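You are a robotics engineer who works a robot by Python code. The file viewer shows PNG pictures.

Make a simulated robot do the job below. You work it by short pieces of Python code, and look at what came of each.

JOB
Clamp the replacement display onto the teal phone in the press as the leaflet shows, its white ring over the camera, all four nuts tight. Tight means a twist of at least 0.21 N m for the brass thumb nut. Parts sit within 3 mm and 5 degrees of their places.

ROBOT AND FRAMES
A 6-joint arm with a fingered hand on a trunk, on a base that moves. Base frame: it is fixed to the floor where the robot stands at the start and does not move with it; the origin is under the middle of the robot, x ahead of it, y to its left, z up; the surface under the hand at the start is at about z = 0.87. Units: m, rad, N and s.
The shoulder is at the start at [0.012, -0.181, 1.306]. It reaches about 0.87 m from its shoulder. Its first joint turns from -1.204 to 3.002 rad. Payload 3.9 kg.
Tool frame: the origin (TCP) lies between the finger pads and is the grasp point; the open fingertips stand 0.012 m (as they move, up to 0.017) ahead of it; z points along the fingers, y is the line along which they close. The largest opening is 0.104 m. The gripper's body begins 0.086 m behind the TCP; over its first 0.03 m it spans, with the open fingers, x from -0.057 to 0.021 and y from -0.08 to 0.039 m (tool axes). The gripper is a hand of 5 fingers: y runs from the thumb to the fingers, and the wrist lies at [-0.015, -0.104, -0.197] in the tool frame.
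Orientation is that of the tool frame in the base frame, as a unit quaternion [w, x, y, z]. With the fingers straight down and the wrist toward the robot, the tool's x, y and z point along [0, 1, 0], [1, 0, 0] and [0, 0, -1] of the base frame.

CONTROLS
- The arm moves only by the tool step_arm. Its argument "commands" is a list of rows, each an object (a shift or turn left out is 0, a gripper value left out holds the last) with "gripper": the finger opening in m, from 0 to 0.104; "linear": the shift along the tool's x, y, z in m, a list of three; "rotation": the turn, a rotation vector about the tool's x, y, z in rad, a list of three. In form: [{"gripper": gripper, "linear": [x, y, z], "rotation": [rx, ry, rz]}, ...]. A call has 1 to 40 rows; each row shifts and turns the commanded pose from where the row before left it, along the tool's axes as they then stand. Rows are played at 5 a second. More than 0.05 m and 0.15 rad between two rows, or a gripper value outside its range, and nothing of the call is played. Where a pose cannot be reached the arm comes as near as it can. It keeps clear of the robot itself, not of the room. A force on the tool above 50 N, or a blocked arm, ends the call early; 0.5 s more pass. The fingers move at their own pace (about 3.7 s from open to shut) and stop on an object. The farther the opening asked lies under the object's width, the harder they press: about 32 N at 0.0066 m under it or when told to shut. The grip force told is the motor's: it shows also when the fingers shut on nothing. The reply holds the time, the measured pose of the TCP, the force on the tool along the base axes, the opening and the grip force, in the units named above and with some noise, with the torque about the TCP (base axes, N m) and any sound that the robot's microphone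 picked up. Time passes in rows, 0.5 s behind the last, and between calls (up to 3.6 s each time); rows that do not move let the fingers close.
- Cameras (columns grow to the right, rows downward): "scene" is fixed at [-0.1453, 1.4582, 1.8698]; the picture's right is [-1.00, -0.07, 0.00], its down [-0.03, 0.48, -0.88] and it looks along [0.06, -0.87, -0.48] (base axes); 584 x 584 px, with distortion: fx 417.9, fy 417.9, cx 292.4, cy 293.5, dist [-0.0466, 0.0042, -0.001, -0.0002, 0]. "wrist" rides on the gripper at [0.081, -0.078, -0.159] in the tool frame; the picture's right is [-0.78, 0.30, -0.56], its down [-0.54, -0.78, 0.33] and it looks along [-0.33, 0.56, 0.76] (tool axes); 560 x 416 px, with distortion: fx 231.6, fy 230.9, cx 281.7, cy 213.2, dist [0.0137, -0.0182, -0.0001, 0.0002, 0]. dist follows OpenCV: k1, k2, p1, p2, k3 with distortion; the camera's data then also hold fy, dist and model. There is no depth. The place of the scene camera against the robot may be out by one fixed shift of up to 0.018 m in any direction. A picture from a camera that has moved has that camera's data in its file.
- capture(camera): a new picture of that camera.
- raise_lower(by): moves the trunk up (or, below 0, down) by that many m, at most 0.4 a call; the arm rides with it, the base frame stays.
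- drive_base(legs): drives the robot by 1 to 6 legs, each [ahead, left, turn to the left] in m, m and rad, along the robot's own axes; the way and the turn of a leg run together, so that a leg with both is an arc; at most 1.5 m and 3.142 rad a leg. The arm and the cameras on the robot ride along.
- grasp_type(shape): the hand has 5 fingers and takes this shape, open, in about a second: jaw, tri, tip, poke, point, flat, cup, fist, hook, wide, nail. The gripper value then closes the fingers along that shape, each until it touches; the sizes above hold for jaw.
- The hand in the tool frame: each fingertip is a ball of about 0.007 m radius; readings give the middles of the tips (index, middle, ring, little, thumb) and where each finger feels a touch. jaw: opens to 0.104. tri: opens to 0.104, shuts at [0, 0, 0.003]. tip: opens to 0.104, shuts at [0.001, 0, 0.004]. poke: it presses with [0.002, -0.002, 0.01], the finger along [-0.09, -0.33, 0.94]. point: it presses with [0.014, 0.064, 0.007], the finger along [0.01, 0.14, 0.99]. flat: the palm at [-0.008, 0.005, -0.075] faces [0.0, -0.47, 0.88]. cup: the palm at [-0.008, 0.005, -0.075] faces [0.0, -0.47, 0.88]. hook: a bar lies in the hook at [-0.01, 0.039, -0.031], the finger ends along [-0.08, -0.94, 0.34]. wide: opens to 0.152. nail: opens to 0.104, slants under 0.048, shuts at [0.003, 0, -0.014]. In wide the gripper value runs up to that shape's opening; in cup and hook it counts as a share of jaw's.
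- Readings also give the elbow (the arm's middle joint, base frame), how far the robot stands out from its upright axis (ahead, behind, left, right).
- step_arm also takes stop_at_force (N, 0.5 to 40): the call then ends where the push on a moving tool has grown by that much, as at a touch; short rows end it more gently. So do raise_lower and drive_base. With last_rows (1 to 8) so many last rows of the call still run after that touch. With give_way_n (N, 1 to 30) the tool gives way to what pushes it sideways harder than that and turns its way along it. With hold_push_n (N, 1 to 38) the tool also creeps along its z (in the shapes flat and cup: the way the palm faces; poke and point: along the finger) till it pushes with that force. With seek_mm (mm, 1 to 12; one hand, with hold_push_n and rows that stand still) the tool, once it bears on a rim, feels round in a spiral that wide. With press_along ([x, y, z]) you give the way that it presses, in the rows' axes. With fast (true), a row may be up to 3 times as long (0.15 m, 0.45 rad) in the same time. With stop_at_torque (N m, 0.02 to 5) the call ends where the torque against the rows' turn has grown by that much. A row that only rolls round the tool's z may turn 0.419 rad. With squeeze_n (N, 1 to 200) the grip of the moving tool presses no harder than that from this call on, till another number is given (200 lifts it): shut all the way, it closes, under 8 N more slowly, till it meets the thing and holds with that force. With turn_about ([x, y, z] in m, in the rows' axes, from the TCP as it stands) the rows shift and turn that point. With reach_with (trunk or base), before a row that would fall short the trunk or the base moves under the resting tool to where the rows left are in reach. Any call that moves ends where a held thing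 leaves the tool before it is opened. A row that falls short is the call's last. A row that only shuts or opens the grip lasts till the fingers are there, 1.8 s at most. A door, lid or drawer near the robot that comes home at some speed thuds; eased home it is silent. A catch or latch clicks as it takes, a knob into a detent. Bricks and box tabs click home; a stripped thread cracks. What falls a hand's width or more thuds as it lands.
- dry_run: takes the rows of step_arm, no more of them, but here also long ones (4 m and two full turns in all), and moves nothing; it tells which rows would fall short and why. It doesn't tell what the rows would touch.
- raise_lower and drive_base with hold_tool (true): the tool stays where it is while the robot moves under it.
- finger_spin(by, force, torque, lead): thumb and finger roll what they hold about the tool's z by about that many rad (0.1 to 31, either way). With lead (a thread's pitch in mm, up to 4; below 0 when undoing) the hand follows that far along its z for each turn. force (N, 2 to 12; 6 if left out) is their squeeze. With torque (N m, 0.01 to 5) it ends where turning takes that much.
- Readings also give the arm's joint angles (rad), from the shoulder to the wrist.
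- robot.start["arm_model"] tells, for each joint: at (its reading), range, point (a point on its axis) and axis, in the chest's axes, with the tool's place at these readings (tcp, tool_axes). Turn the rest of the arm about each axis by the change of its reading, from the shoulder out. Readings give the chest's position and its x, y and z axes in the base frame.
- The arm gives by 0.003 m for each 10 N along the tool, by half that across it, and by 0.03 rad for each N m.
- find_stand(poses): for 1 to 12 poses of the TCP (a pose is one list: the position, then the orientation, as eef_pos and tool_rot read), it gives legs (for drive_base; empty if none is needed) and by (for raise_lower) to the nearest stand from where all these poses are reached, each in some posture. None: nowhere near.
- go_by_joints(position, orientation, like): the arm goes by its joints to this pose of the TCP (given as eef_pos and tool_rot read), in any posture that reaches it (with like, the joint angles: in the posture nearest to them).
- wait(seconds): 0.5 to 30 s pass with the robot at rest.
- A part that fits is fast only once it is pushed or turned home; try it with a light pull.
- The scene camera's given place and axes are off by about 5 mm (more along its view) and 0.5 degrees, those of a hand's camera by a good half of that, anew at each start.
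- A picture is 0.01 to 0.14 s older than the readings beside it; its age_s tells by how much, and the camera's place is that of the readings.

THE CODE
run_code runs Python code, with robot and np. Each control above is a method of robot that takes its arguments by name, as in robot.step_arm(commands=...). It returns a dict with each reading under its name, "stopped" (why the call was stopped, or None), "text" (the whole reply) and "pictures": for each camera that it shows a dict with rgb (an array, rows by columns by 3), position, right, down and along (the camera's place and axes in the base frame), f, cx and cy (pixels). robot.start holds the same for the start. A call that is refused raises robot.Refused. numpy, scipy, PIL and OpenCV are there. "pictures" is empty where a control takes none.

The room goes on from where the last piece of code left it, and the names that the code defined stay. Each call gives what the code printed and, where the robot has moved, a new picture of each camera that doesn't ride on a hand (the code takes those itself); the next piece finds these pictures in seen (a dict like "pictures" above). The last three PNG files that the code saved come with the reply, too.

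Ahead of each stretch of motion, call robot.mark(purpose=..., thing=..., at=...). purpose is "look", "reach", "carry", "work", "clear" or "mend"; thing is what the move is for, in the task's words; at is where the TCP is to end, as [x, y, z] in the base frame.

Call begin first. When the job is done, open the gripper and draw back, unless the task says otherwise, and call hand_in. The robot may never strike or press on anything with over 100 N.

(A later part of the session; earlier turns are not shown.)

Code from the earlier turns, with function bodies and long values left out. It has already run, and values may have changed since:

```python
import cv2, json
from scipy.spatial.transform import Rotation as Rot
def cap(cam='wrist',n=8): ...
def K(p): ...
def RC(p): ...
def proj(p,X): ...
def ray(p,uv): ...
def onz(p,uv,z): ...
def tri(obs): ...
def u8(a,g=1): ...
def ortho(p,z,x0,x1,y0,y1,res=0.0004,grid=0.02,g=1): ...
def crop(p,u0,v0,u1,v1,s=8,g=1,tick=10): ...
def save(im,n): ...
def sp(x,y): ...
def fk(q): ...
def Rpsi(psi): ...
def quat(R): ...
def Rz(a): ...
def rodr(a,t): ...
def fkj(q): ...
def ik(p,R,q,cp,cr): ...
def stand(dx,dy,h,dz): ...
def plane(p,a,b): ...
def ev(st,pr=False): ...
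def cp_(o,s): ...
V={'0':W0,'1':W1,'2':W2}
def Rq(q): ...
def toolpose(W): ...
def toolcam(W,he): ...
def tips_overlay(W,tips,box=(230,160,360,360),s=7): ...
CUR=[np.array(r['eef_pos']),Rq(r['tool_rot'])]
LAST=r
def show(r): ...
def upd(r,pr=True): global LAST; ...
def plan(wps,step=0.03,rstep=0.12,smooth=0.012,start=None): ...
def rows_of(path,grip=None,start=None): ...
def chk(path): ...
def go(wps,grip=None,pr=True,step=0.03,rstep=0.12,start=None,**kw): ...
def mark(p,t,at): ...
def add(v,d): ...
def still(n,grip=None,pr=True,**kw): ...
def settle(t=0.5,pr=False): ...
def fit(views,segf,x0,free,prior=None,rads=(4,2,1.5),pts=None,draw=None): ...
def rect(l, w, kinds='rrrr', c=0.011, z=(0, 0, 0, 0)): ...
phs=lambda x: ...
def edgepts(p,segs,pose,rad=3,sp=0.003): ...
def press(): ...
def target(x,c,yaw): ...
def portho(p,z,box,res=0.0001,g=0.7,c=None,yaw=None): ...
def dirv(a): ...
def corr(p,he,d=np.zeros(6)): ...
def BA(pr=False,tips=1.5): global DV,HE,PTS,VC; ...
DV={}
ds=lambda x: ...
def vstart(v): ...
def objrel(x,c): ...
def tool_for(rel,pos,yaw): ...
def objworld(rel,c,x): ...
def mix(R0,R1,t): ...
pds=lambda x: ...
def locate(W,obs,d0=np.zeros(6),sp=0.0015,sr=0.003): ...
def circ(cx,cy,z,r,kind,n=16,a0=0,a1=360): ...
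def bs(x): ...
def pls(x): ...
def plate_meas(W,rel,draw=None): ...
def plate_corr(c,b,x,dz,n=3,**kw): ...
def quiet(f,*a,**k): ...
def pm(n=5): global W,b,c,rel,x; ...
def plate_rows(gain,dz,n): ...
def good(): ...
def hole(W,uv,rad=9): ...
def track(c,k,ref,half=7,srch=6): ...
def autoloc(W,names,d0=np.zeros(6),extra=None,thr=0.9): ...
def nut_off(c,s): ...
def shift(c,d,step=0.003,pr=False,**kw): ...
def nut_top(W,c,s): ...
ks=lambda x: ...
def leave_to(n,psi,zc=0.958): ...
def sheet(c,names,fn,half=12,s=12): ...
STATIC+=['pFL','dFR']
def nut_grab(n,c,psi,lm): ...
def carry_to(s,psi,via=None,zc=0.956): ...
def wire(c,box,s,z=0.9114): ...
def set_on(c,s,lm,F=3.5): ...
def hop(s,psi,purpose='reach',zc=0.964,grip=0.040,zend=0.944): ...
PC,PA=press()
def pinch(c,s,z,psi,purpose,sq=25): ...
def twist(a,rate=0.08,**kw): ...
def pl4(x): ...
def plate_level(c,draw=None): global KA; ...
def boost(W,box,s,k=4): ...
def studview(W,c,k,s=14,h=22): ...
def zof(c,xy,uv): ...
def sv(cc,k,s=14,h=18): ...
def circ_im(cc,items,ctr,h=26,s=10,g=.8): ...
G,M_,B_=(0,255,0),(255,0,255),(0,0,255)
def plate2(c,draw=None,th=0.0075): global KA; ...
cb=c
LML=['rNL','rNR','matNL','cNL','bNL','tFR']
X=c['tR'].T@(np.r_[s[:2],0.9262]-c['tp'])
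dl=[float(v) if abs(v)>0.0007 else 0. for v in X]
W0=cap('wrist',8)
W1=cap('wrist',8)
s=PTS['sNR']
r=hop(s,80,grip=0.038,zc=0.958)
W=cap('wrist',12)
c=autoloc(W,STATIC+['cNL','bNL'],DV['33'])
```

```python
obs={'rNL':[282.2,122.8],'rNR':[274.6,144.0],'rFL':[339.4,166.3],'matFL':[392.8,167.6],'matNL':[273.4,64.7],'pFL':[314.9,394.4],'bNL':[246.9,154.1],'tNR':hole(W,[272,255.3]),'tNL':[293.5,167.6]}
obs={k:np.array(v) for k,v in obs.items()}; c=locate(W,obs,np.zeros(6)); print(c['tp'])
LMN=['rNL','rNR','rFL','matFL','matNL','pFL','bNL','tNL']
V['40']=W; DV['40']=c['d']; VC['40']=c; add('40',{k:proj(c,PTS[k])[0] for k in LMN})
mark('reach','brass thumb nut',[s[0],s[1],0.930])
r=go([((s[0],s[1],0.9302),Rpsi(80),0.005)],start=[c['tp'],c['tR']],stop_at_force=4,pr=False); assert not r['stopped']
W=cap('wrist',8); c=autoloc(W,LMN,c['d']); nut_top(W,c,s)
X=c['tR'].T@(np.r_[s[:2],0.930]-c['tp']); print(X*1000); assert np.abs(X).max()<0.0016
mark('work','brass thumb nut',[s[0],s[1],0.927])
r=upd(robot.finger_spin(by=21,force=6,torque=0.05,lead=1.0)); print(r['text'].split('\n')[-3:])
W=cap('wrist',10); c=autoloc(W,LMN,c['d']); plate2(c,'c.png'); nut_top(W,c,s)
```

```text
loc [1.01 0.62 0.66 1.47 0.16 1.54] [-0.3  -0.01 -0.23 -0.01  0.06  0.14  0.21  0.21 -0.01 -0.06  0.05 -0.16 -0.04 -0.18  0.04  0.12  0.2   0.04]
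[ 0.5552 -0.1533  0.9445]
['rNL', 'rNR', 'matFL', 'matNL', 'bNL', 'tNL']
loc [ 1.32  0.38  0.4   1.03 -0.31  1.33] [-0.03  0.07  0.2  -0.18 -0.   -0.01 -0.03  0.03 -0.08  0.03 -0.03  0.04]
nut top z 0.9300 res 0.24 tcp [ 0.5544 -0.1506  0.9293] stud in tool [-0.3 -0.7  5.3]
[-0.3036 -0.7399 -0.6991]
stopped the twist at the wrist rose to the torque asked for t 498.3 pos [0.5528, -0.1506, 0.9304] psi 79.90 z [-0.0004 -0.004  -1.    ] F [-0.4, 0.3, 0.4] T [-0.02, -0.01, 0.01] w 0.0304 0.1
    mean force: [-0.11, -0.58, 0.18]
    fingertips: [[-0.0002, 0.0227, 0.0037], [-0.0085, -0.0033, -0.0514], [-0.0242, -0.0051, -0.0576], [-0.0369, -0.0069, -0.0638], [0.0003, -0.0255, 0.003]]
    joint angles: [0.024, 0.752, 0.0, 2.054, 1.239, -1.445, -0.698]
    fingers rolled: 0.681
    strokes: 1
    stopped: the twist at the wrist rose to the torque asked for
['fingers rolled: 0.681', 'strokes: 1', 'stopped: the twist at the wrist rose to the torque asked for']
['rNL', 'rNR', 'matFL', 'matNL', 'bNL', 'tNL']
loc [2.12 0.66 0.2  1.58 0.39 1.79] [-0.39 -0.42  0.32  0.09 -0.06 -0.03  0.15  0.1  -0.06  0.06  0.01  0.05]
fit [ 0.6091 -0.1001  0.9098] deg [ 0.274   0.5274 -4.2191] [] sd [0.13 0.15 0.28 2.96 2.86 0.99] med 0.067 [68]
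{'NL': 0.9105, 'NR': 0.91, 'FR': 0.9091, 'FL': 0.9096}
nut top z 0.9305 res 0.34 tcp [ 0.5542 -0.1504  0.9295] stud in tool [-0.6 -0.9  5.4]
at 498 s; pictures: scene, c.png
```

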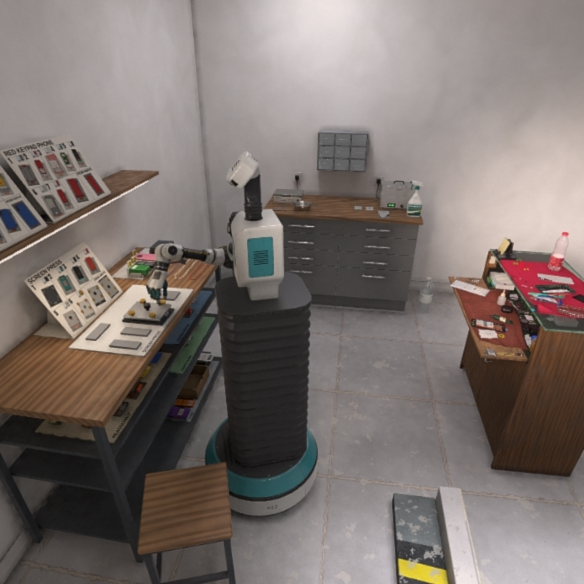

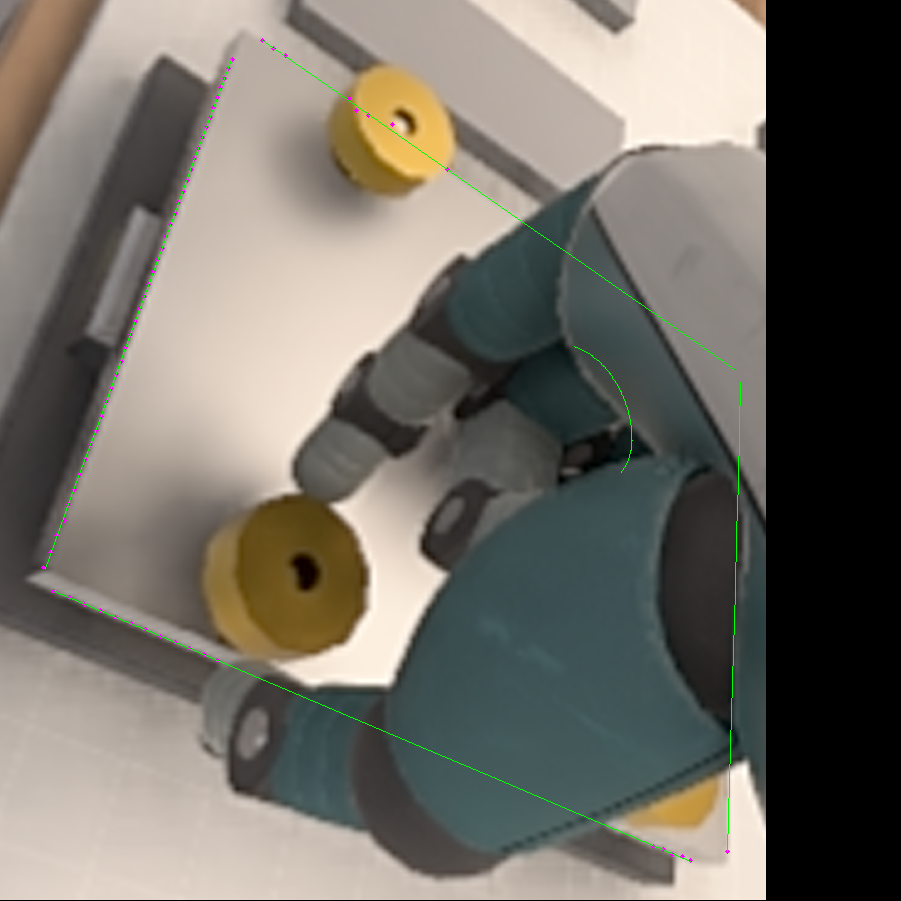

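```python
W=cap('wrist',24); c=autoloc(W,LMN,c['d']); cN=c
it=lambda z:[(z,0.0135,M_),(z,0.0032,M_),(z-0.0105,0.0135,B_),(0.924,0.0024,G)]
ctr=np.r_[PTS['sNR'][:2],0.925]
save(np.vstack([np.hstack([circ_im(v,it(0.930),ctr,h=32,s=8,g=.7) for v in (VC['37'],VC['40'],c)]),np.hstack([circ_im(v,[],ctr,h=32,s=8,g=.6) for v in (VC['37'],VC['40'],c)])]),'a.png')
S=cap('scene',24); u=proj(S,np.array([PC[0],PC[1],0.9]))[0]
save(crop(S,int(u[0])-30,int(u[1])-22,int(u[0])+30,int(u[1])+18,s=20,g=.9),'b.png')
```

```text
['rNL', 'rNR', 'matFL', 'matNL', 'bNL', 'tNL']
loc [2.1  0.62 0.31 1.38 0.45 2.02] [-0.48 -0.21  0.27  0.03  0.02  0.04  0.05  0.05  0.02  0.03 -0.01  0.04]
at 498 s; pictures: a.png, b.png
```

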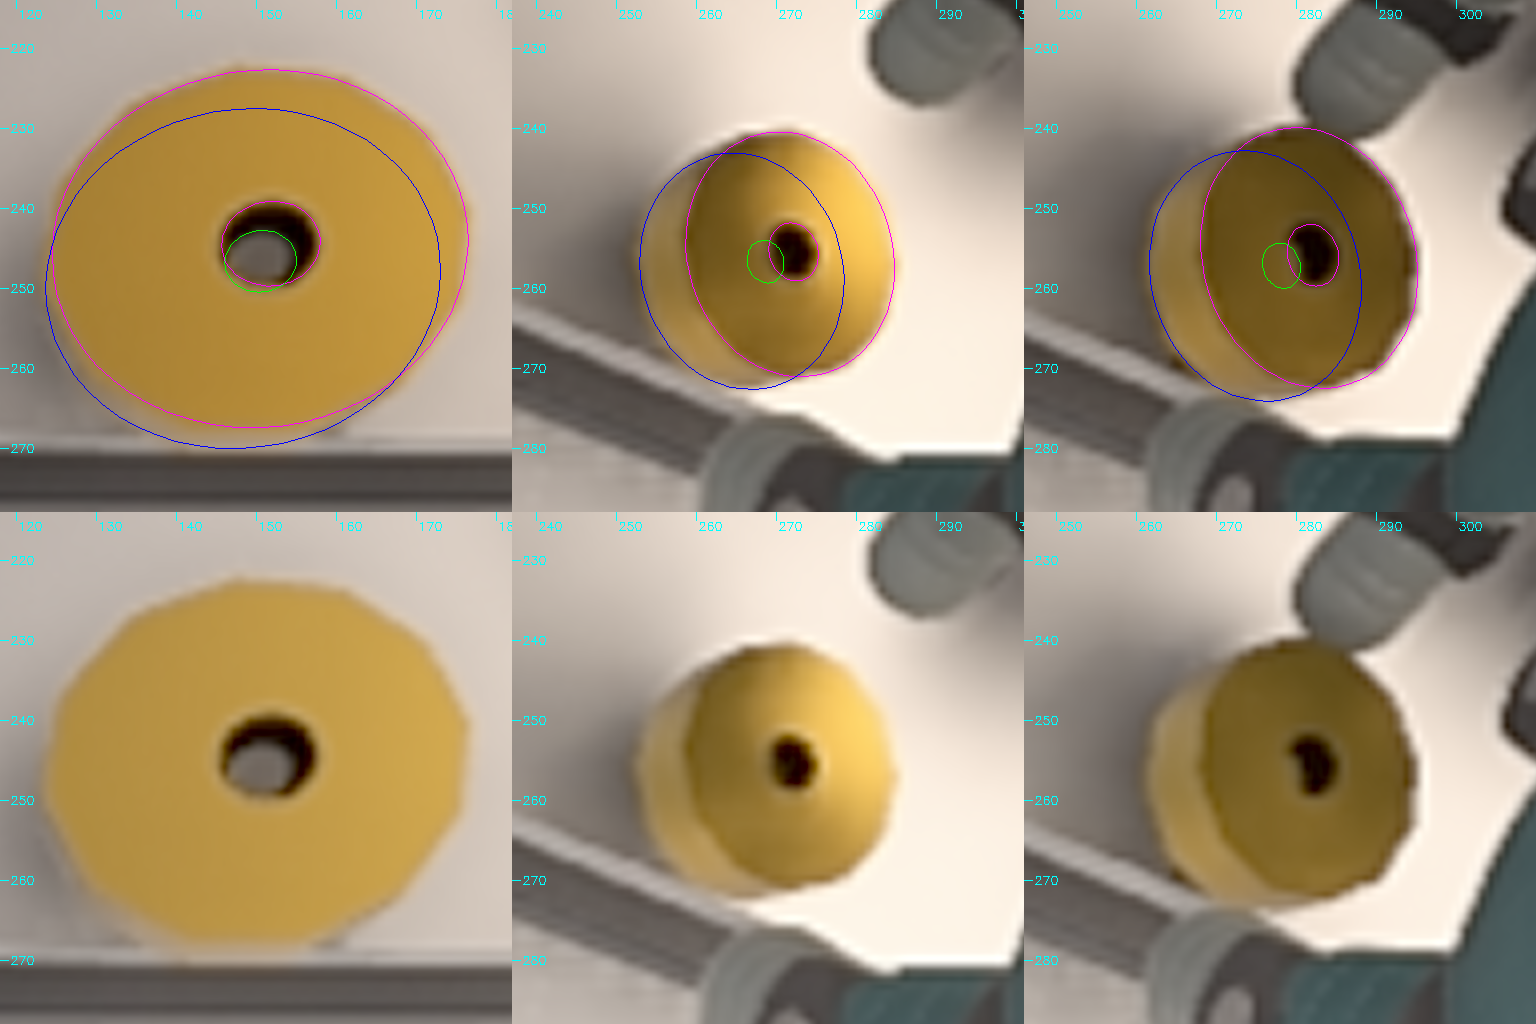

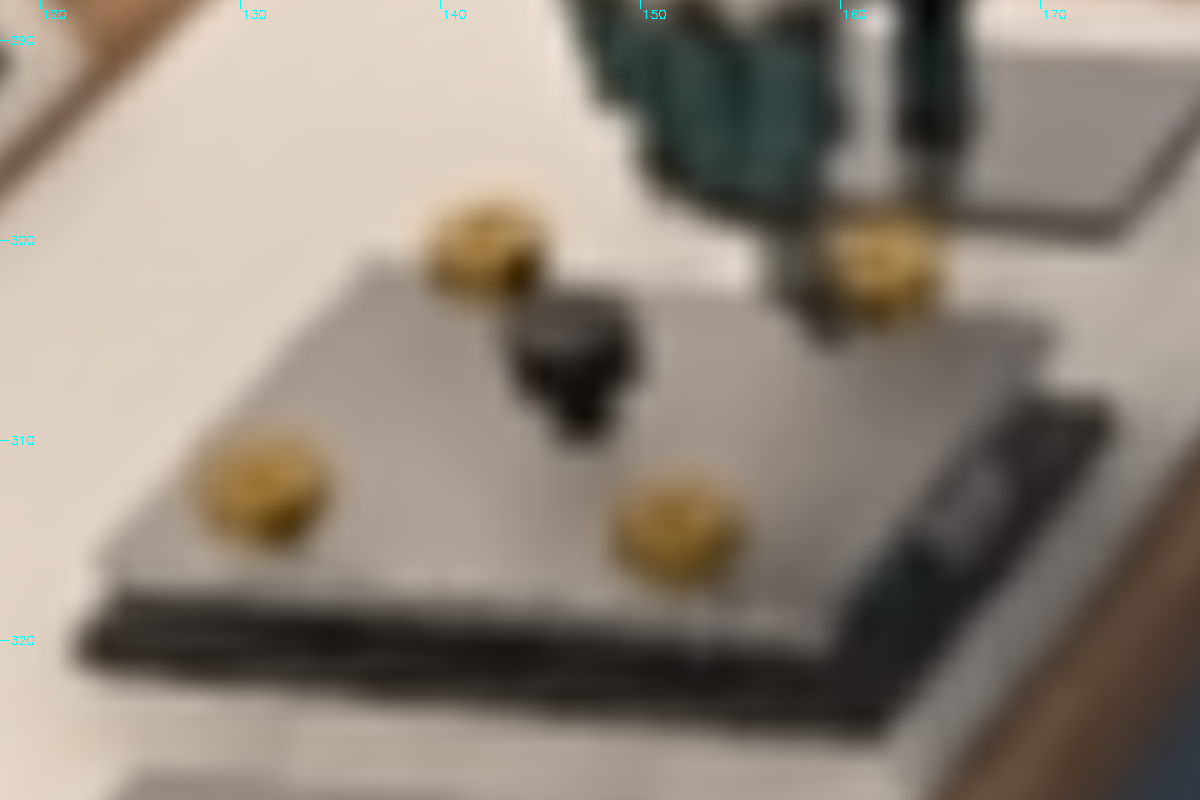

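```python
mark('mend','brass thumb nut',[s[0],s[1],0.932])
r=upd(robot.finger_spin(by=-10,force=8,lead=-1.0)); print(r['text'].split('\n')[-4:])
W=cap('wrist',10); c=autoloc(W,LMN,c['d']); nut_top(W,c,s); save(crop(W,205,205,325,315,s=9,g=.8),'b.png')
```

```text
stopped it has come off its thread and is still held t 565.5 pos [0.5545, -0.1514, 0.9387] psi 100.22 z [ 0.0111  0.011  -0.9999] F [0.1, 0.3, -0.6] T [-0.05, 0.01, 0.0] w 0.0202 7.9
    fingertips: [[0.0001, 0.0172, 0.0045], [-0.0089, -0.0022, -0.0588], [-0.0243, -0.0037, -0.0665], [-0.0375, -0.0049, -0.0694], [0.0005, -0.0186, 0.0027]]
    touch: [[0.0002, 0.0113, 0.0041], -, -, -, [-0.0004, -0.0148, 0.0023]]
    joint angles: [0.166, 0.698, 0.0, 1.941, 1.372, -1.695, -1.025]
    fingers rolled: -7.679
    strokes: 7
    stopped: it has come off its thread and is still held
['chest axes: [[0.9559, 0.2935, -0.0075], [-0.2934, 0.956, 0.0033], [0.0081, -0.001, 1.0]]', 'fingers rolled: -7.679', 'strokes: 7', 'stopped: it has come off its thread and is still held']
['rNL', 'matNL', 'bNL']
loc [0.33 0.71 0.19 2.06 0.44 2.08] [-0.03 -0.12  0.07  0.06 -0.05  0.03]
nut top z 0.9370 res 1.26 tcp [ 0.5542 -0.151   0.9379] stud in tool [-0.2 -0.6 13.8]
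at 565 s; pictures: scene, b.png
```

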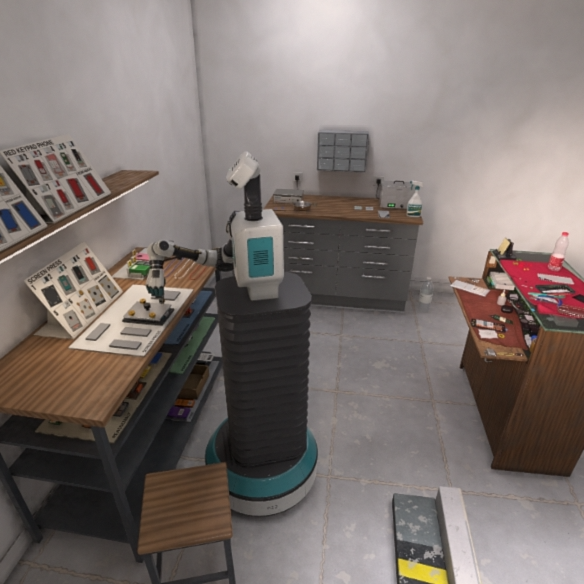

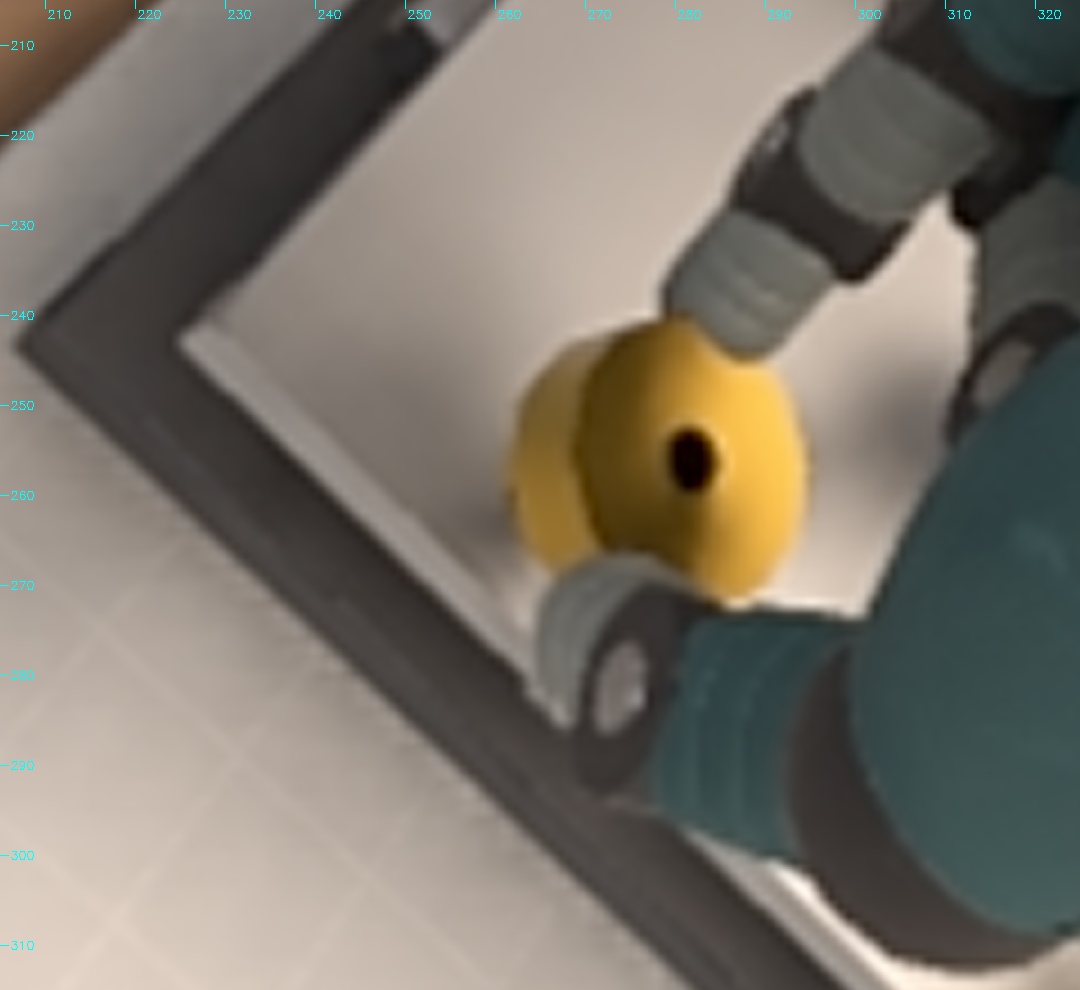

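```python
mark('mend','brass thumb nut',[s[0],s[1],0.9303])
R1=mix(Rz(np.radians(-8))@c['tR'],Rpsi(92),0.5)
r=go([((s[0],s[1],0.934),R1,0.002),((s[0],s[1],0.9298),None,0.0015)],start=[c['tp'],c['tR']],stop_at_force=3.5,pr=False); print(r['stopped']); settle(pr=True)
W=cap('wrist',10); c=autoloc(W,LMN,c['d']); nut_top(W,c,s); save(circ_im(c,it(0.9308),ctr,h=32,s=12,g=.7),'b.png')
```

```text
stopped in row 6: the force on the tool changed by as much as was asked; the commanded pose now lies on the row's line, as far along as the tool got
stopped None t 567.8 pos [0.5532, -0.1518, 0.9332] psi 92.18 z [ 0.0098  0.0082 -0.9999] F [-4.7, -0.1, -0.2] T [0.03, -0.02, 0.04] w 0.0186 25.2
    mean force: [-2.89, -0.06, -0.6]
    fingertips: [[0.0004, 0.0162, 0.0037], [-0.0084, -0.0038, -0.0589], [-0.0243, -0.0037, -0.0665], [-0.0371, -0.0061, -0.0708], [0.0005, -0.0182, 0.0032]]
    touch: [[-0.0003, 0.0132, 0.0042], -, -, -, [0.0002, -0.0129, 0.0034]]
    joint angles: [0.103, 0.726, 0.0, 1.983, 1.335, -1.58, -0.911]
['rNL', 'rNR', 'matNL', 'bNL']
loc [-0.51  1.3   0.01  1.84 -0.13  1.83] [-0.13 -0.02  0.14 -0.21  0.06  0.09 -0.07  0.11]
nut top z 0.9299 res 0.58 tcp [ 0.5531 -0.1508  0.9317] stud in tool [-1.4 -0.7  7.7]
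at 568 s; pictures: scene, b.png
```

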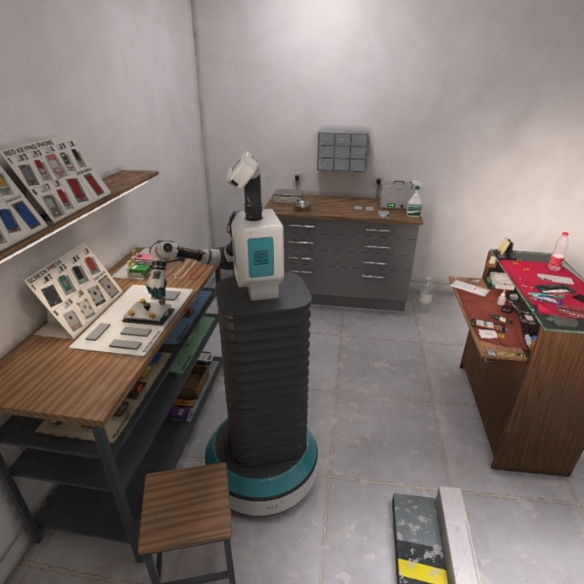

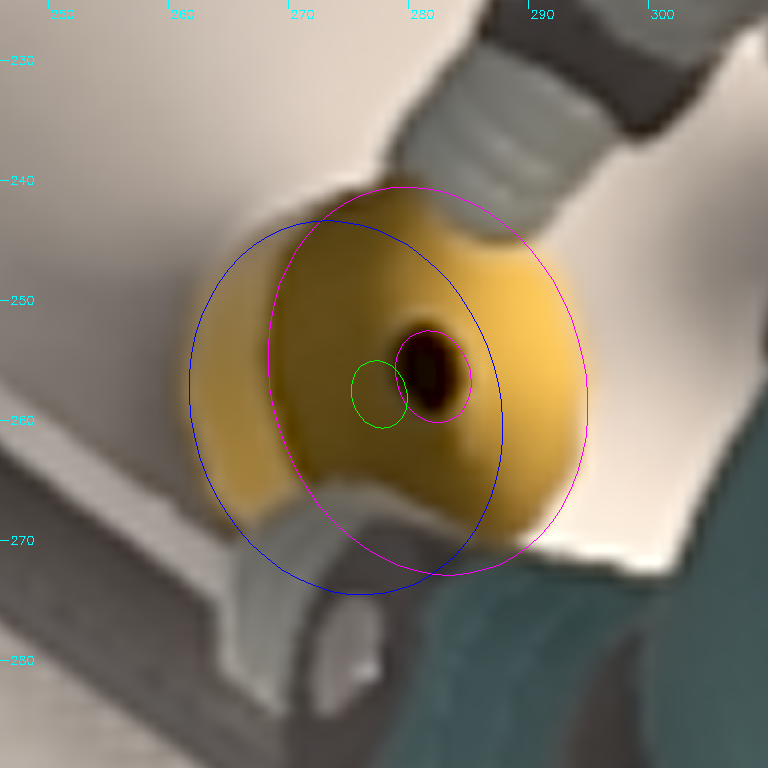

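```python
r=shift(c,[-0.0007,0,-0.0024],step=0.0012,stop_at_force=4.5,squeeze_n=9); print(r['stopped']); settle(pr=True)
W=cap('wrist',10); c=autoloc(W,LMN,c['d']); nut_top(W,c,s); save(circ_im(c,it(0.9308),ctr,h=32,s=12,g=.7),'b.png')
sheet(c,LMN+['cNL'],'a.png')
```

```text
stopped in row 4: the force on the tool changed by as much as was asked; the commanded pose now lies on the row's line, as far along as the tool got
stopped None t 570.0 pos [0.5528, -0.1502, 0.9328] psi 92.29 z [ 0.0099  0.0062 -0.9999] F [-2.0, -0.2, 2.9] T [0.0, -0.01, 0.01] w 0.0204 9.3
    mean force: [-1.66, 0.05, 1.74]
    fingertips: [[0.0001, 0.0169, 0.0048], [-0.0084, -0.0038, -0.0589], [-0.0243, -0.0037, -0.0665], [-0.0371, -0.0061, -0.0708], [0.0008, -0.0199, 0.0031]]
    touch: [[-0.0008, 0.0116, 0.0039], -, -, -, [0.0002, -0.0145, 0.0038]]
    joint angles: [0.103, 0.726, 0.0, 1.983, 1.333, -1.58, -0.911]
['rNL', 'rNR', 'matNL', 'bNL']
loc [-0.49  1.44  0.15  1.47 -0.71  1.99] [-0.06  0.06  0.18 -0.18 -0.02  0.03 -0.09  0.07]
nut top z 0.9307 res 0.54 tcp [ 0.5536 -0.1505  0.9317] stud in tool [-0.9 -0.9  7.7]
at 570 s; pictures: scene, b.png, a.png
```

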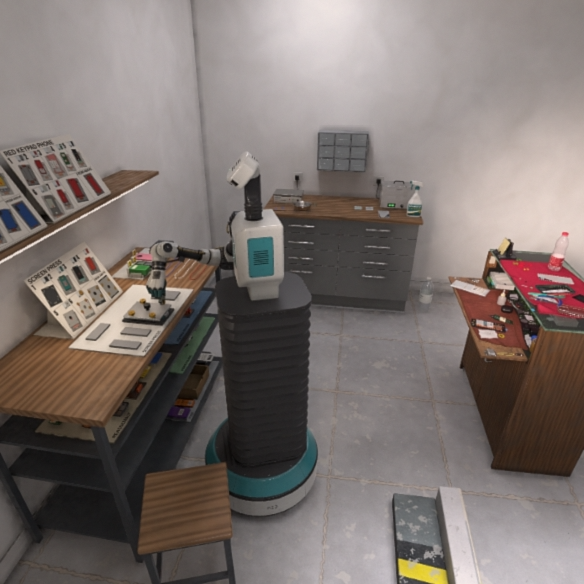

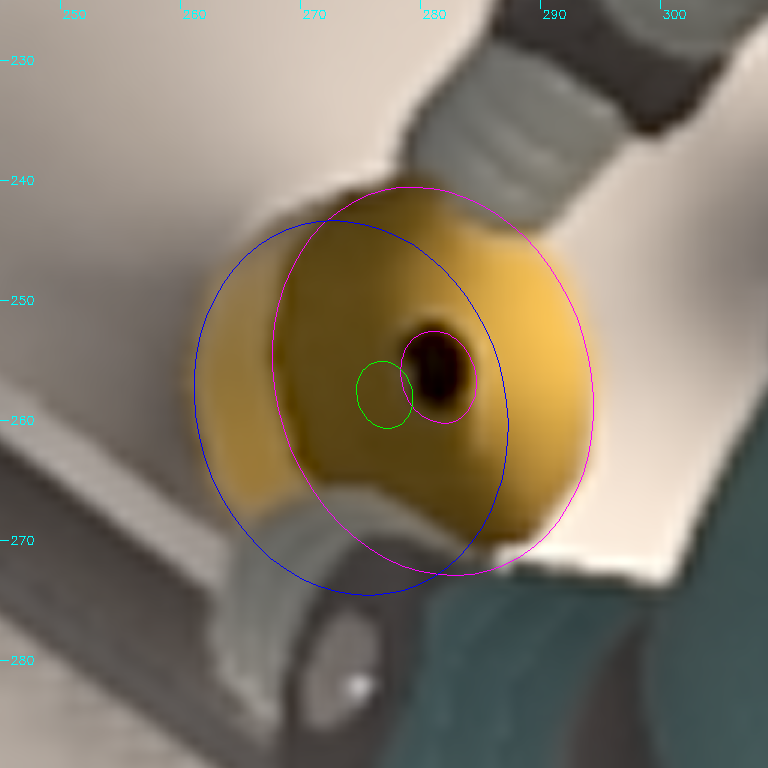

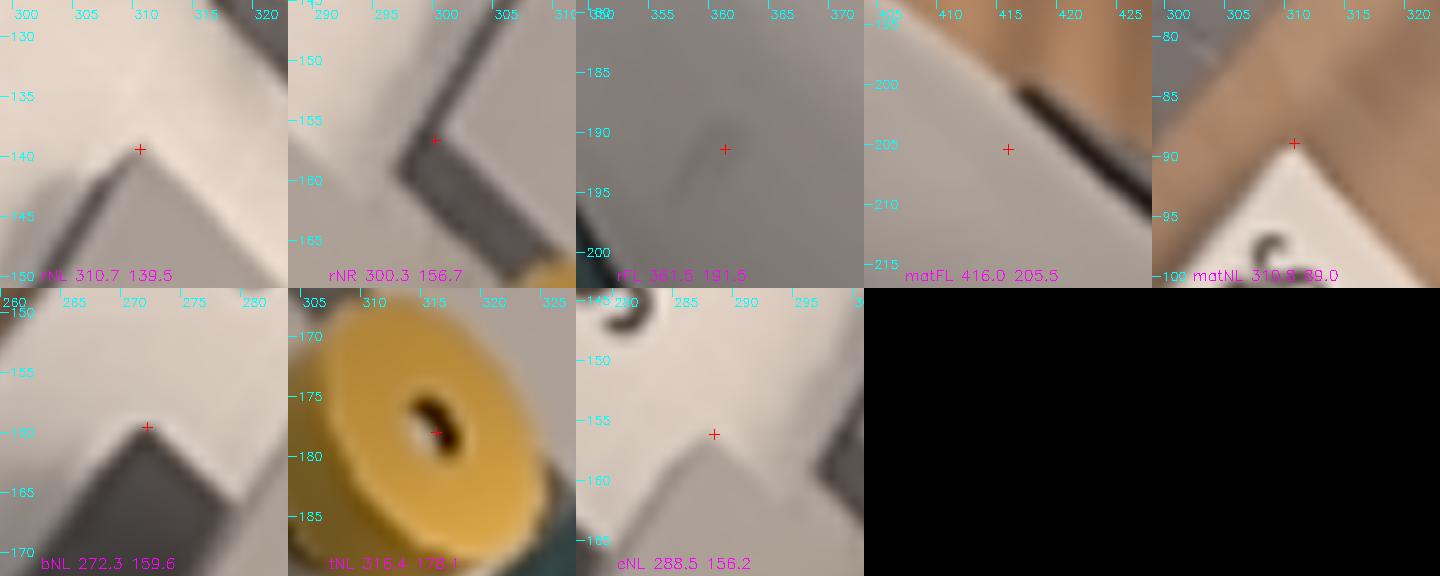

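```python
W=cap('wrist',24); c=autoloc(W,LMN,c['d'],extra={'tNL':np.array([316.2,177.7])})
def nutwire(cc,top,rv,s=12,h=24):
    u=proj(cc,top-[0,0,0.005])[0]; u0,v0=int(u[0])-h,int(u[1])-h
    im=crop(cc,u0,v0,u0+2*h,v0+2*h,s=s,g=.7); a=np.linspace(0,2*np.pi,60); R=Rot.from_rotvec(rv).as_matrix()
    for z,r_,col in [(0,0.0135,M_),(0,0.0032,M_),(-0.0105,0.0135,B_)]:
        U=proj(cc,np.c_[r_*np.cos(a),r_*np.sin(a),np.full(60,z)]@R.T+top)
        cv2.polylines(im,[np.round((U-[u0,v0])*s).astype(np.int32)],True,col,1)
    return im
tops=[]
ims=[]
for cc,z in ((c,0.931),(cb,0.931),(cN,0.930)):
    t=onz(cc,hole(cc,[281.5,255]),z)[0]; print(t); ims.append(nutwire(cc,t,[0,0,0]))
save(np.hstack(ims),'a.png')
```

```text
['tNL', 'rNL', 'rNR', 'matNL', 'bNL']
loc [-0.54  0.54  0.71  1.21 -0.42  2.25] [ 0.14  0.08 -0.01  0.14  0.01 -0.42  0.01  0.03 -0.16  0.05]
[ 0.5543 -0.1518  0.931 ]
[ 0.6504 -0.1588  0.931 ]
[ 0.5547 -0.151   0.93  ]
at 570 s; pictures: a.png
```

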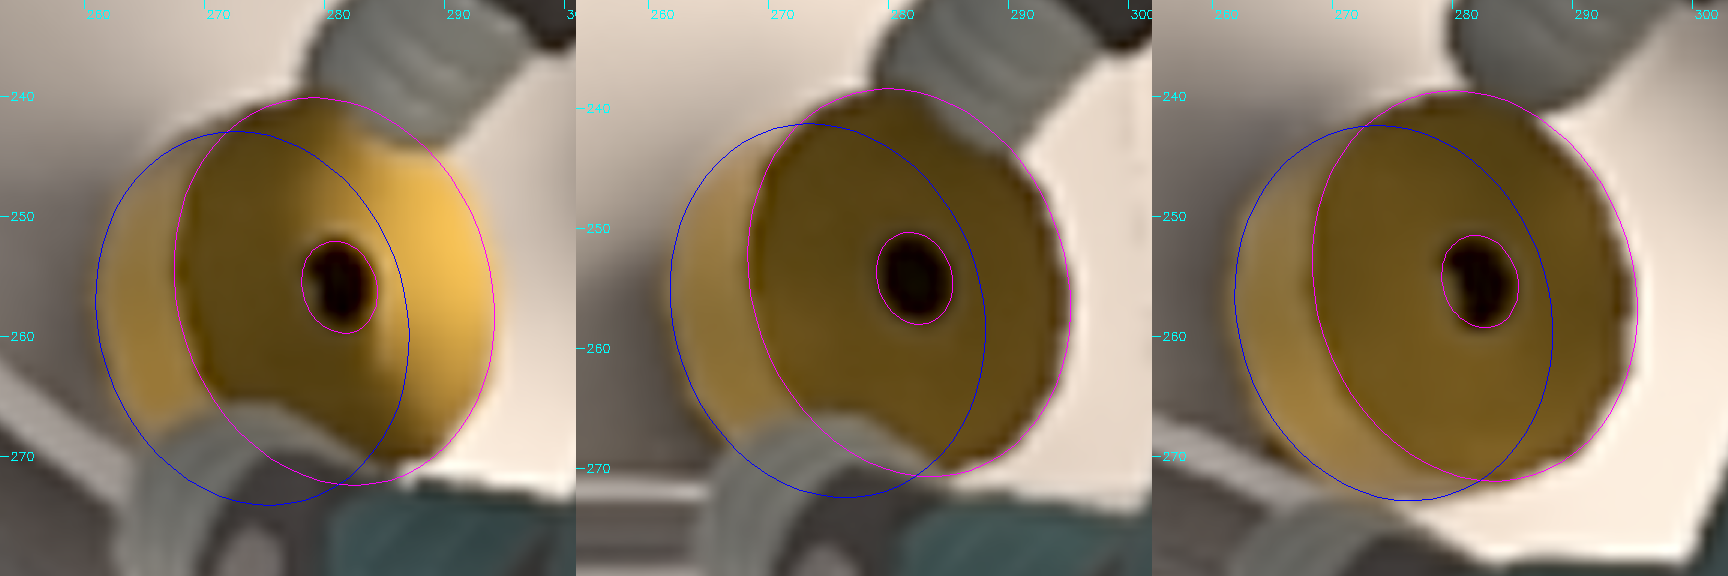

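```python
mark('work','brass thumb nut',[s[0],s[1],0.927])
r=upd(robot.finger_spin(by=23,force=6,torque=0.05,lead=1.0)); print(r['text'].split('\n')[-3:])
W=cap('wrist',10); c=autoloc(W,LMN,c['d']); plate2(c,'c.png'); nut_top(W,c,s)
```

```text
stopped the twist at the wrist rose to the torque asked for t 625.4 pos [0.5546, -0.1504, 0.9282] psi 92.29 z [ 0.0099  0.0062 -0.9999] F [-0.7, -0.5, 0.1] T [0.01, -0.04, 0.02] w 0.0275 0.0
    fingertips: [[0.0002, 0.0207, 0.0044], [-0.008, -0.0034, -0.0521], [-0.0242, -0.0051, -0.0593], [-0.0368, -0.007, -0.0648], [0.0021, -0.0239, 0.0036]]
    joint angles: [0.103, 0.716, 0.0, 1.974, 1.323, -1.581, -0.92]
    fingers rolled: 21.363
    strokes: 28
    stopped: the twist at the wrist rose to the torque asked for
['fingers rolled: 21.363', 'strokes: 28', 'stopped: the twist at the wrist rose to the torque asked for']
['rNL', 'rNR', 'matNL', 'bNL']
loc [ 1.24  0.83  1.68  1.55 -0.91  0.12] [-0.11  0.26  0.31 -0.24  0.02 -0.01 -0.11  0.02]
fit [ 0.6078 -0.1001  0.91  ] deg [ 0.0523  0.2778 -4.3168] [] sd [0.11 0.13 0.19 2.81 2.8  1.14] med 0.072 [82]
{'NL': 0.9103, 'NR': 0.9102, 'FR': 0.9098, 'FL': 0.9099}
nut top z 0.9268 res 0.44 tcp [ 0.5546 -0.1511  0.9281] stud in tool [ 0.  -0.3  4.1]
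at 625 s; pictures: scene, c.png
```

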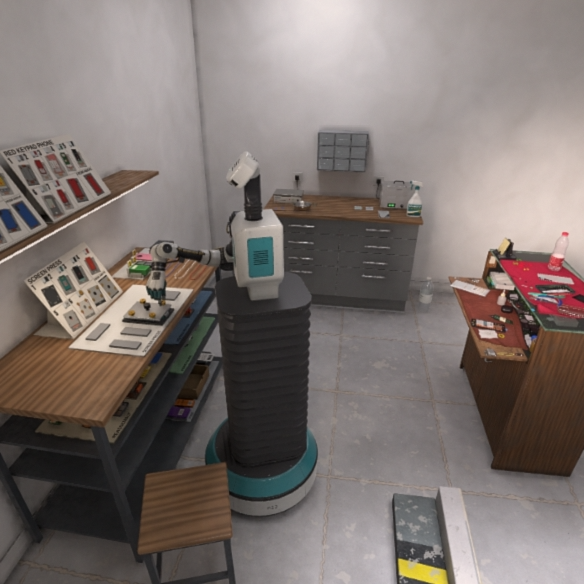

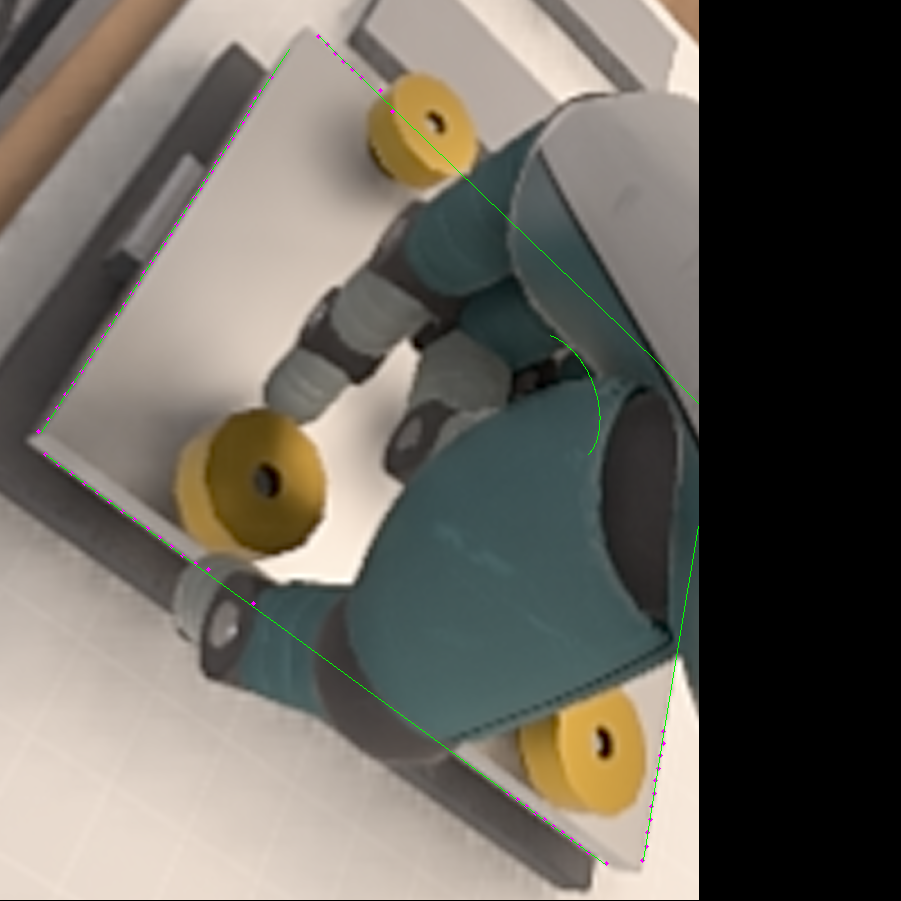

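```python
mark('work','brass thumb nut',[s[0],s[1],0.9265])
r=upd(robot.step_arm(commands=[{'linear':[0,0,0.0012],'gripper':0.012},{}],squeeze_n=25))
r=twist(1.2,0.06,stop_at_torque=0.28)
r=settle(pr=True)
```

```text
stopped None t 626.3 pos [0.5543, -0.1499, 0.928] psi 92.18 z [ 0.0078  0.0081 -0.9999] F [0.4, -0.8, 0.2] T [0.02, -0.01, 0.1] w 0.0219 20.1
    fingertips: [[0.0004, 0.0167, 0.0046], [-0.0091, -0.0035, -0.0515], [-0.0249, -0.0078, -0.0585], [-0.0355, -0.0083, -0.0647], [-0.002, -0.0171, 0.0023]]
    touch: [[0.0007, 0.013, 0.0041], -, -, -, [0.0, -0.0139, 0.0027]]
    joint angles: [0.099, 0.716, 0.0, 1.972, 1.323, -1.58, -0.923]
    joints allow a turn about the tool's z of: [1.745, -0.524]
psi 42.1 T [-0.19, 0.09, -0.01] F [0.7, 2.8, 4.5] [0.5568, -0.1456, 0.94] None stopped in row 15: the held thing left the tool; the commanded pose is now the measured one []
stopped None t 634.2 pos [0.5562, -0.1498, 0.9348] psi 42.10 z [ 0.0235  0.0136 -0.9996] F [-0.9, -3.0, 3.6] T [0.0, -0.04, 0.04] w 0.0126 0.0
    mean force: [-0.18, -0.79, 2.27]
    fingertips: [[0.0, 0.0151, 0.005], [-0.0073, -0.0043, -0.0468], [-0.0253, -0.007, -0.0553], [-0.0364, -0.0077, -0.0608], [-0.003, -0.0221, 0.0035]]
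    touch: [[0.0, 0.0109, 0.0086], -, -, -, [-0.0017, -0.0178, 0.0065]]
    joint angles: [-0.152, 0.656, 0.0, 2.243, 0.71, -1.272, -0.019]
at 634 s; pictures: scene
```

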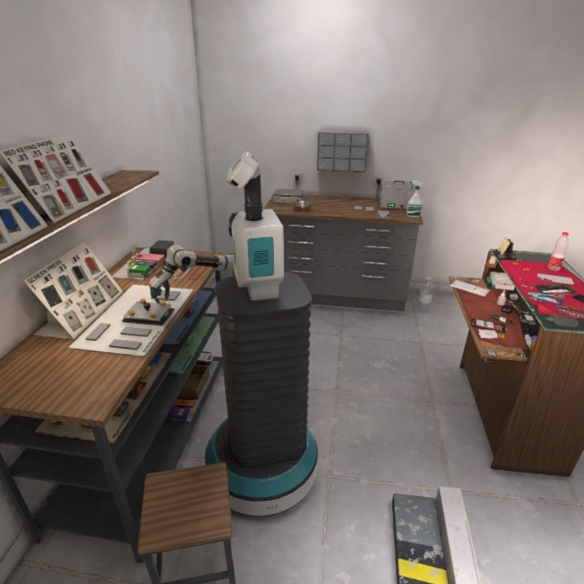

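```python
W=cap('wrist',12); c=autoloc(W,LMN+['rFR','dNL','leafBL','cNL'],DV['33']); plate2(c,'c.png'); nut_top(W,c,s)
save(crop(W,0,0,560,416,s=2.5,g=.8),'a.png'); print(LAST['text'])
```

```text
['rNL', 'rNR', 'rFL', 'matFL', 'bNL', 'rFR', 'dNL', 'leafBL']
loc [ 0.59  0.41 -0.58  0.88  1.31  2.16] [-0.74 -0.21  0.09  0.62 -0.36 -0.06 -0.15 -0.03  0.18 -0.58  0.27  0.86  0.37  0.23 -0.01 -0.34]
fit [ 0.6062 -0.1018  0.9119] deg [-0.276   0.2748 -4.3452] [] sd [0.16 0.09 0.32 4.52 1.48 1.69] med 0.194 [107]
{'NL': 0.9118, 'NR': 0.9124, 'FR': 0.9119, 'FL': 0.9114}
nut top z 0.9279 res 0.56 tcp [ 0.5566 -0.1493  0.9339] stud in tool [-0.2 -3.2  9.8]
time_s: 634.2
eef_pos: [0.5562, -0.1498, 0.9348]
tool_rot: [0.008, 0.406, 0.914, 0.011]
wrist_force: [-0.9, -3.0, 3.6]
mean force: [-0.18, -0.79, 2.27]
ft_torque: [0.0, -0.04, 0.04]
gripper_width: 0.0126
gripper_force: 0.0
shape: tip
fingertips: [[0.0, 0.0151, 0.005], [-0.0073, -0.0043, -0.0468], [-0.0253, -0.007, -0.0553], [-0.0364, -0.0077, -0.0608], [-0.003, -0.0221, 0.0035]]
touch: [[0.0, 0.0109, 0.0086], -, -, -, [-0.0017, -0.0178, 0.0065]]
joint angles: [-0.152, 0.656, 0.0, 2.243, 0.71, -1.272, -0.019]
elbow: [0.2118, -0.3595, 1.0417]
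trunk travel left (down, up): [-0.409, 0.048]
robot x, y, heading: [0.1029, 0.0058, 0.3]
stands out: [0.439, 0.311, 0.284, 0.463]
chest position: [0.0717, -0.0068, 1.3061]
chest axes: [[0.9561, 0.2931, -0.0065], [-0.2931, 0.9561, 0.0033], [0.0072, -0.0012, 1.0]]
at 634 s; pictures: c.png, a.png
```

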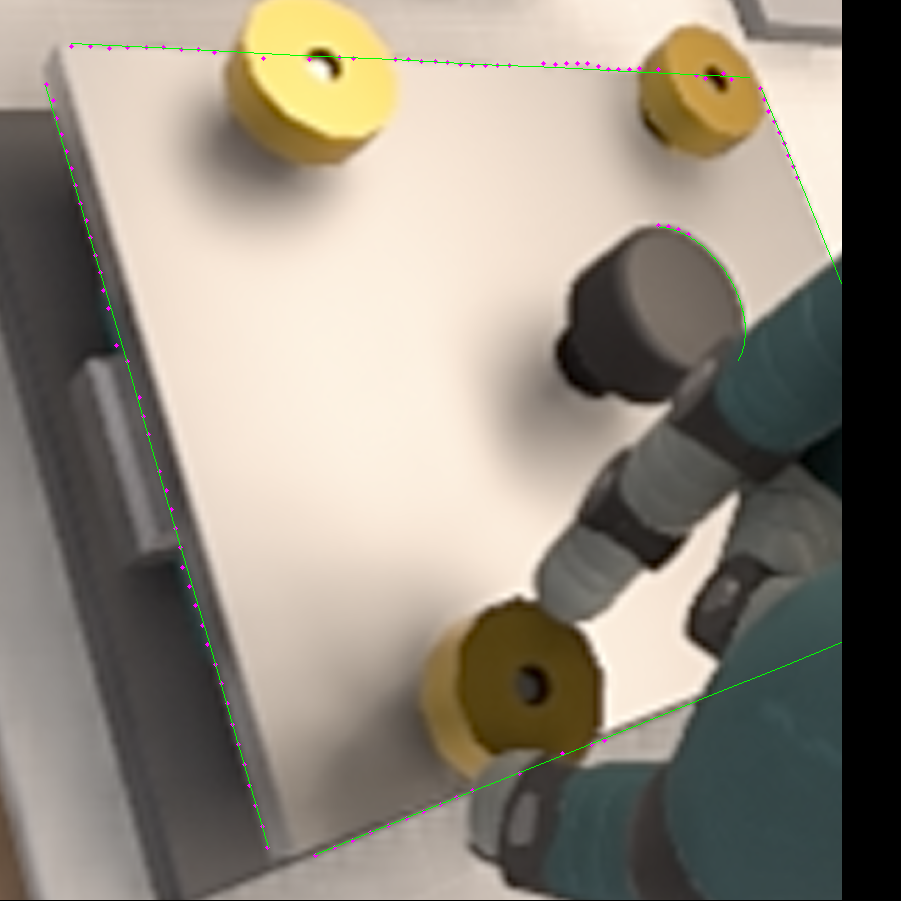

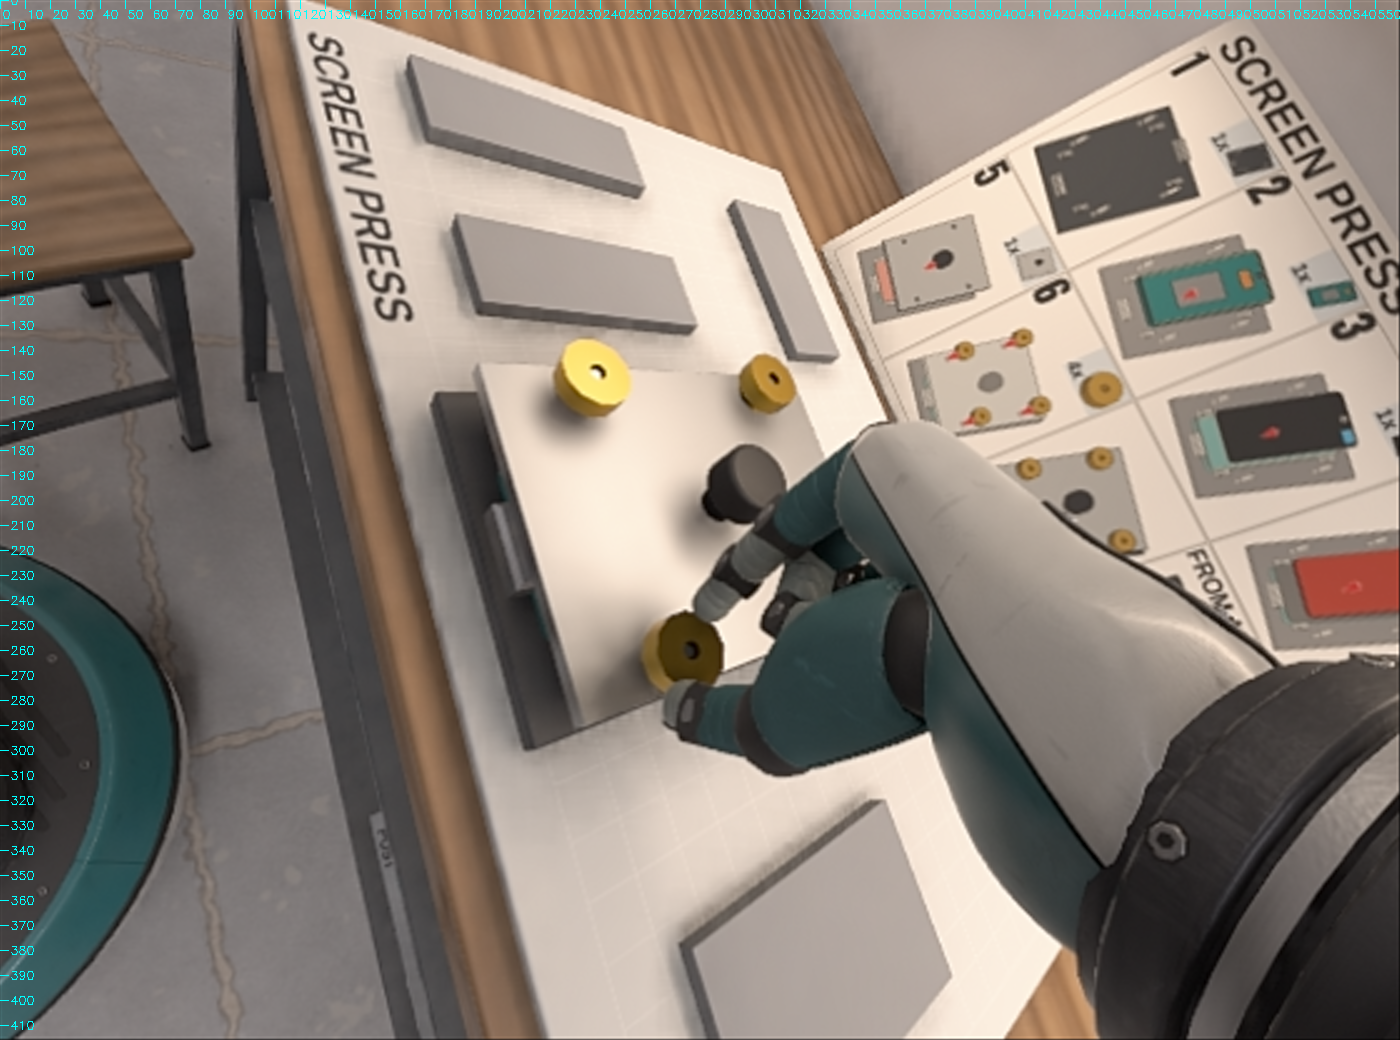

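```python
mark('mend','brass thumb nut',[s[0],s[1],0.925])
r=upd(robot.step_arm(commands=[{'linear':[0,-0.002,-0.001],'gripper':0.036},{'gripper':0.036},{},{},{}]))
W=cap('wrist',6); c=autoloc(W,LMN+['rFR','dNL','leafBL','cNL'],c['d'])
r=go([((s[0],s[1],0.931),Rpsi(70),0.005),((s[0],s[1],0.925),Rpsi(88),0.002)],start=[c['tp'],c['tR']],stop_at_force=5)
W=cap('wrist',8); c=autoloc(W,LMN,DV['40']); nut_top(W,c,s)
X=c['tR'].T@(np.r_[s[:2],0.925]-c['tp']); print(X*1000, hole(W,[283,254]))
```

```text
stopped None t 635.4 pos [0.5543, -0.1504, 0.9346] psi 42.10 z [ 0.0225  0.0162 -0.9996] F [-0.3, -0.8, -0.8] T [-0.03, -0.01, -0.02] w 0.0356 0.1
    mean force: [-0.07, 0.31, 0.16]
    fingertips: [[-0.0001, 0.0257, 0.0044], [-0.0073, -0.0043, -0.0468], [-0.0253, -0.007, -0.0553], [-0.0364, -0.0077, -0.0608], [0.0001, -0.0267, 0.0036]]
    joint angles: [-0.164, 0.672, 0.0, 2.248, 0.716, -1.258, -0.01]
    joints allow a turn about the tool's z of: [0.873, -1.396]
['rNL', 'rNR', 'rFL', 'matFL', 'bNL', 'rFR', 'dNL', 'leafBL']
loc [ 1.25  0.61 -0.33  0.81  1.48  4.34] [-0.42 -0.21 -0.02  0.53 -0.32  0.11 -0.13 -0.08  0.32 -0.73  0.12  0.62  0.29  0.15  0.08 -0.33]
stopped None t 637.6 pos [0.5543, -0.1506, 0.9253] psi 87.82 z [ 0.0039 -0.0041 -1.    ] F [0.4, 0.4, 0.3] T [0.0, 0.03, 0.03] w 0.0354 0.0
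    fingertips: [[-0.0001, 0.0257, 0.0044], [-0.0073, -0.0043, -0.0468], [-0.0253, -0.007, -0.0553], [-0.0364, -0.0077, -0.0608], [0.0001, -0.0267, 0.0036]]
    joint angles: [0.079, 0.712, 0.0, 1.991, 1.281, -1.543, -0.852]
    joints allow a turn about the tool's z of: [1.571, -0.524]
    err mm [-0.2795  0.767   0.3   ] rot mrad [-4.0685 -3.9289 -3.0888]
['rNL', 'rNR', 'matNL', 'bNL']
loc [ 0.6   0.24  0.37  1.   -0.25 -0.79] [-0.07  0.12  0.24 -0.09  0.04  0.03 -0.19 -0.04]
nut top z 0.9280 res 0.4 tcp [ 0.5549 -0.1505  0.9244] stud in tool [ 0.3 -0.9  0.4]
[ 0.2562 -0.9243 -0.6001] [283.291  254.3184]
at 638 s; pictures: scene
```

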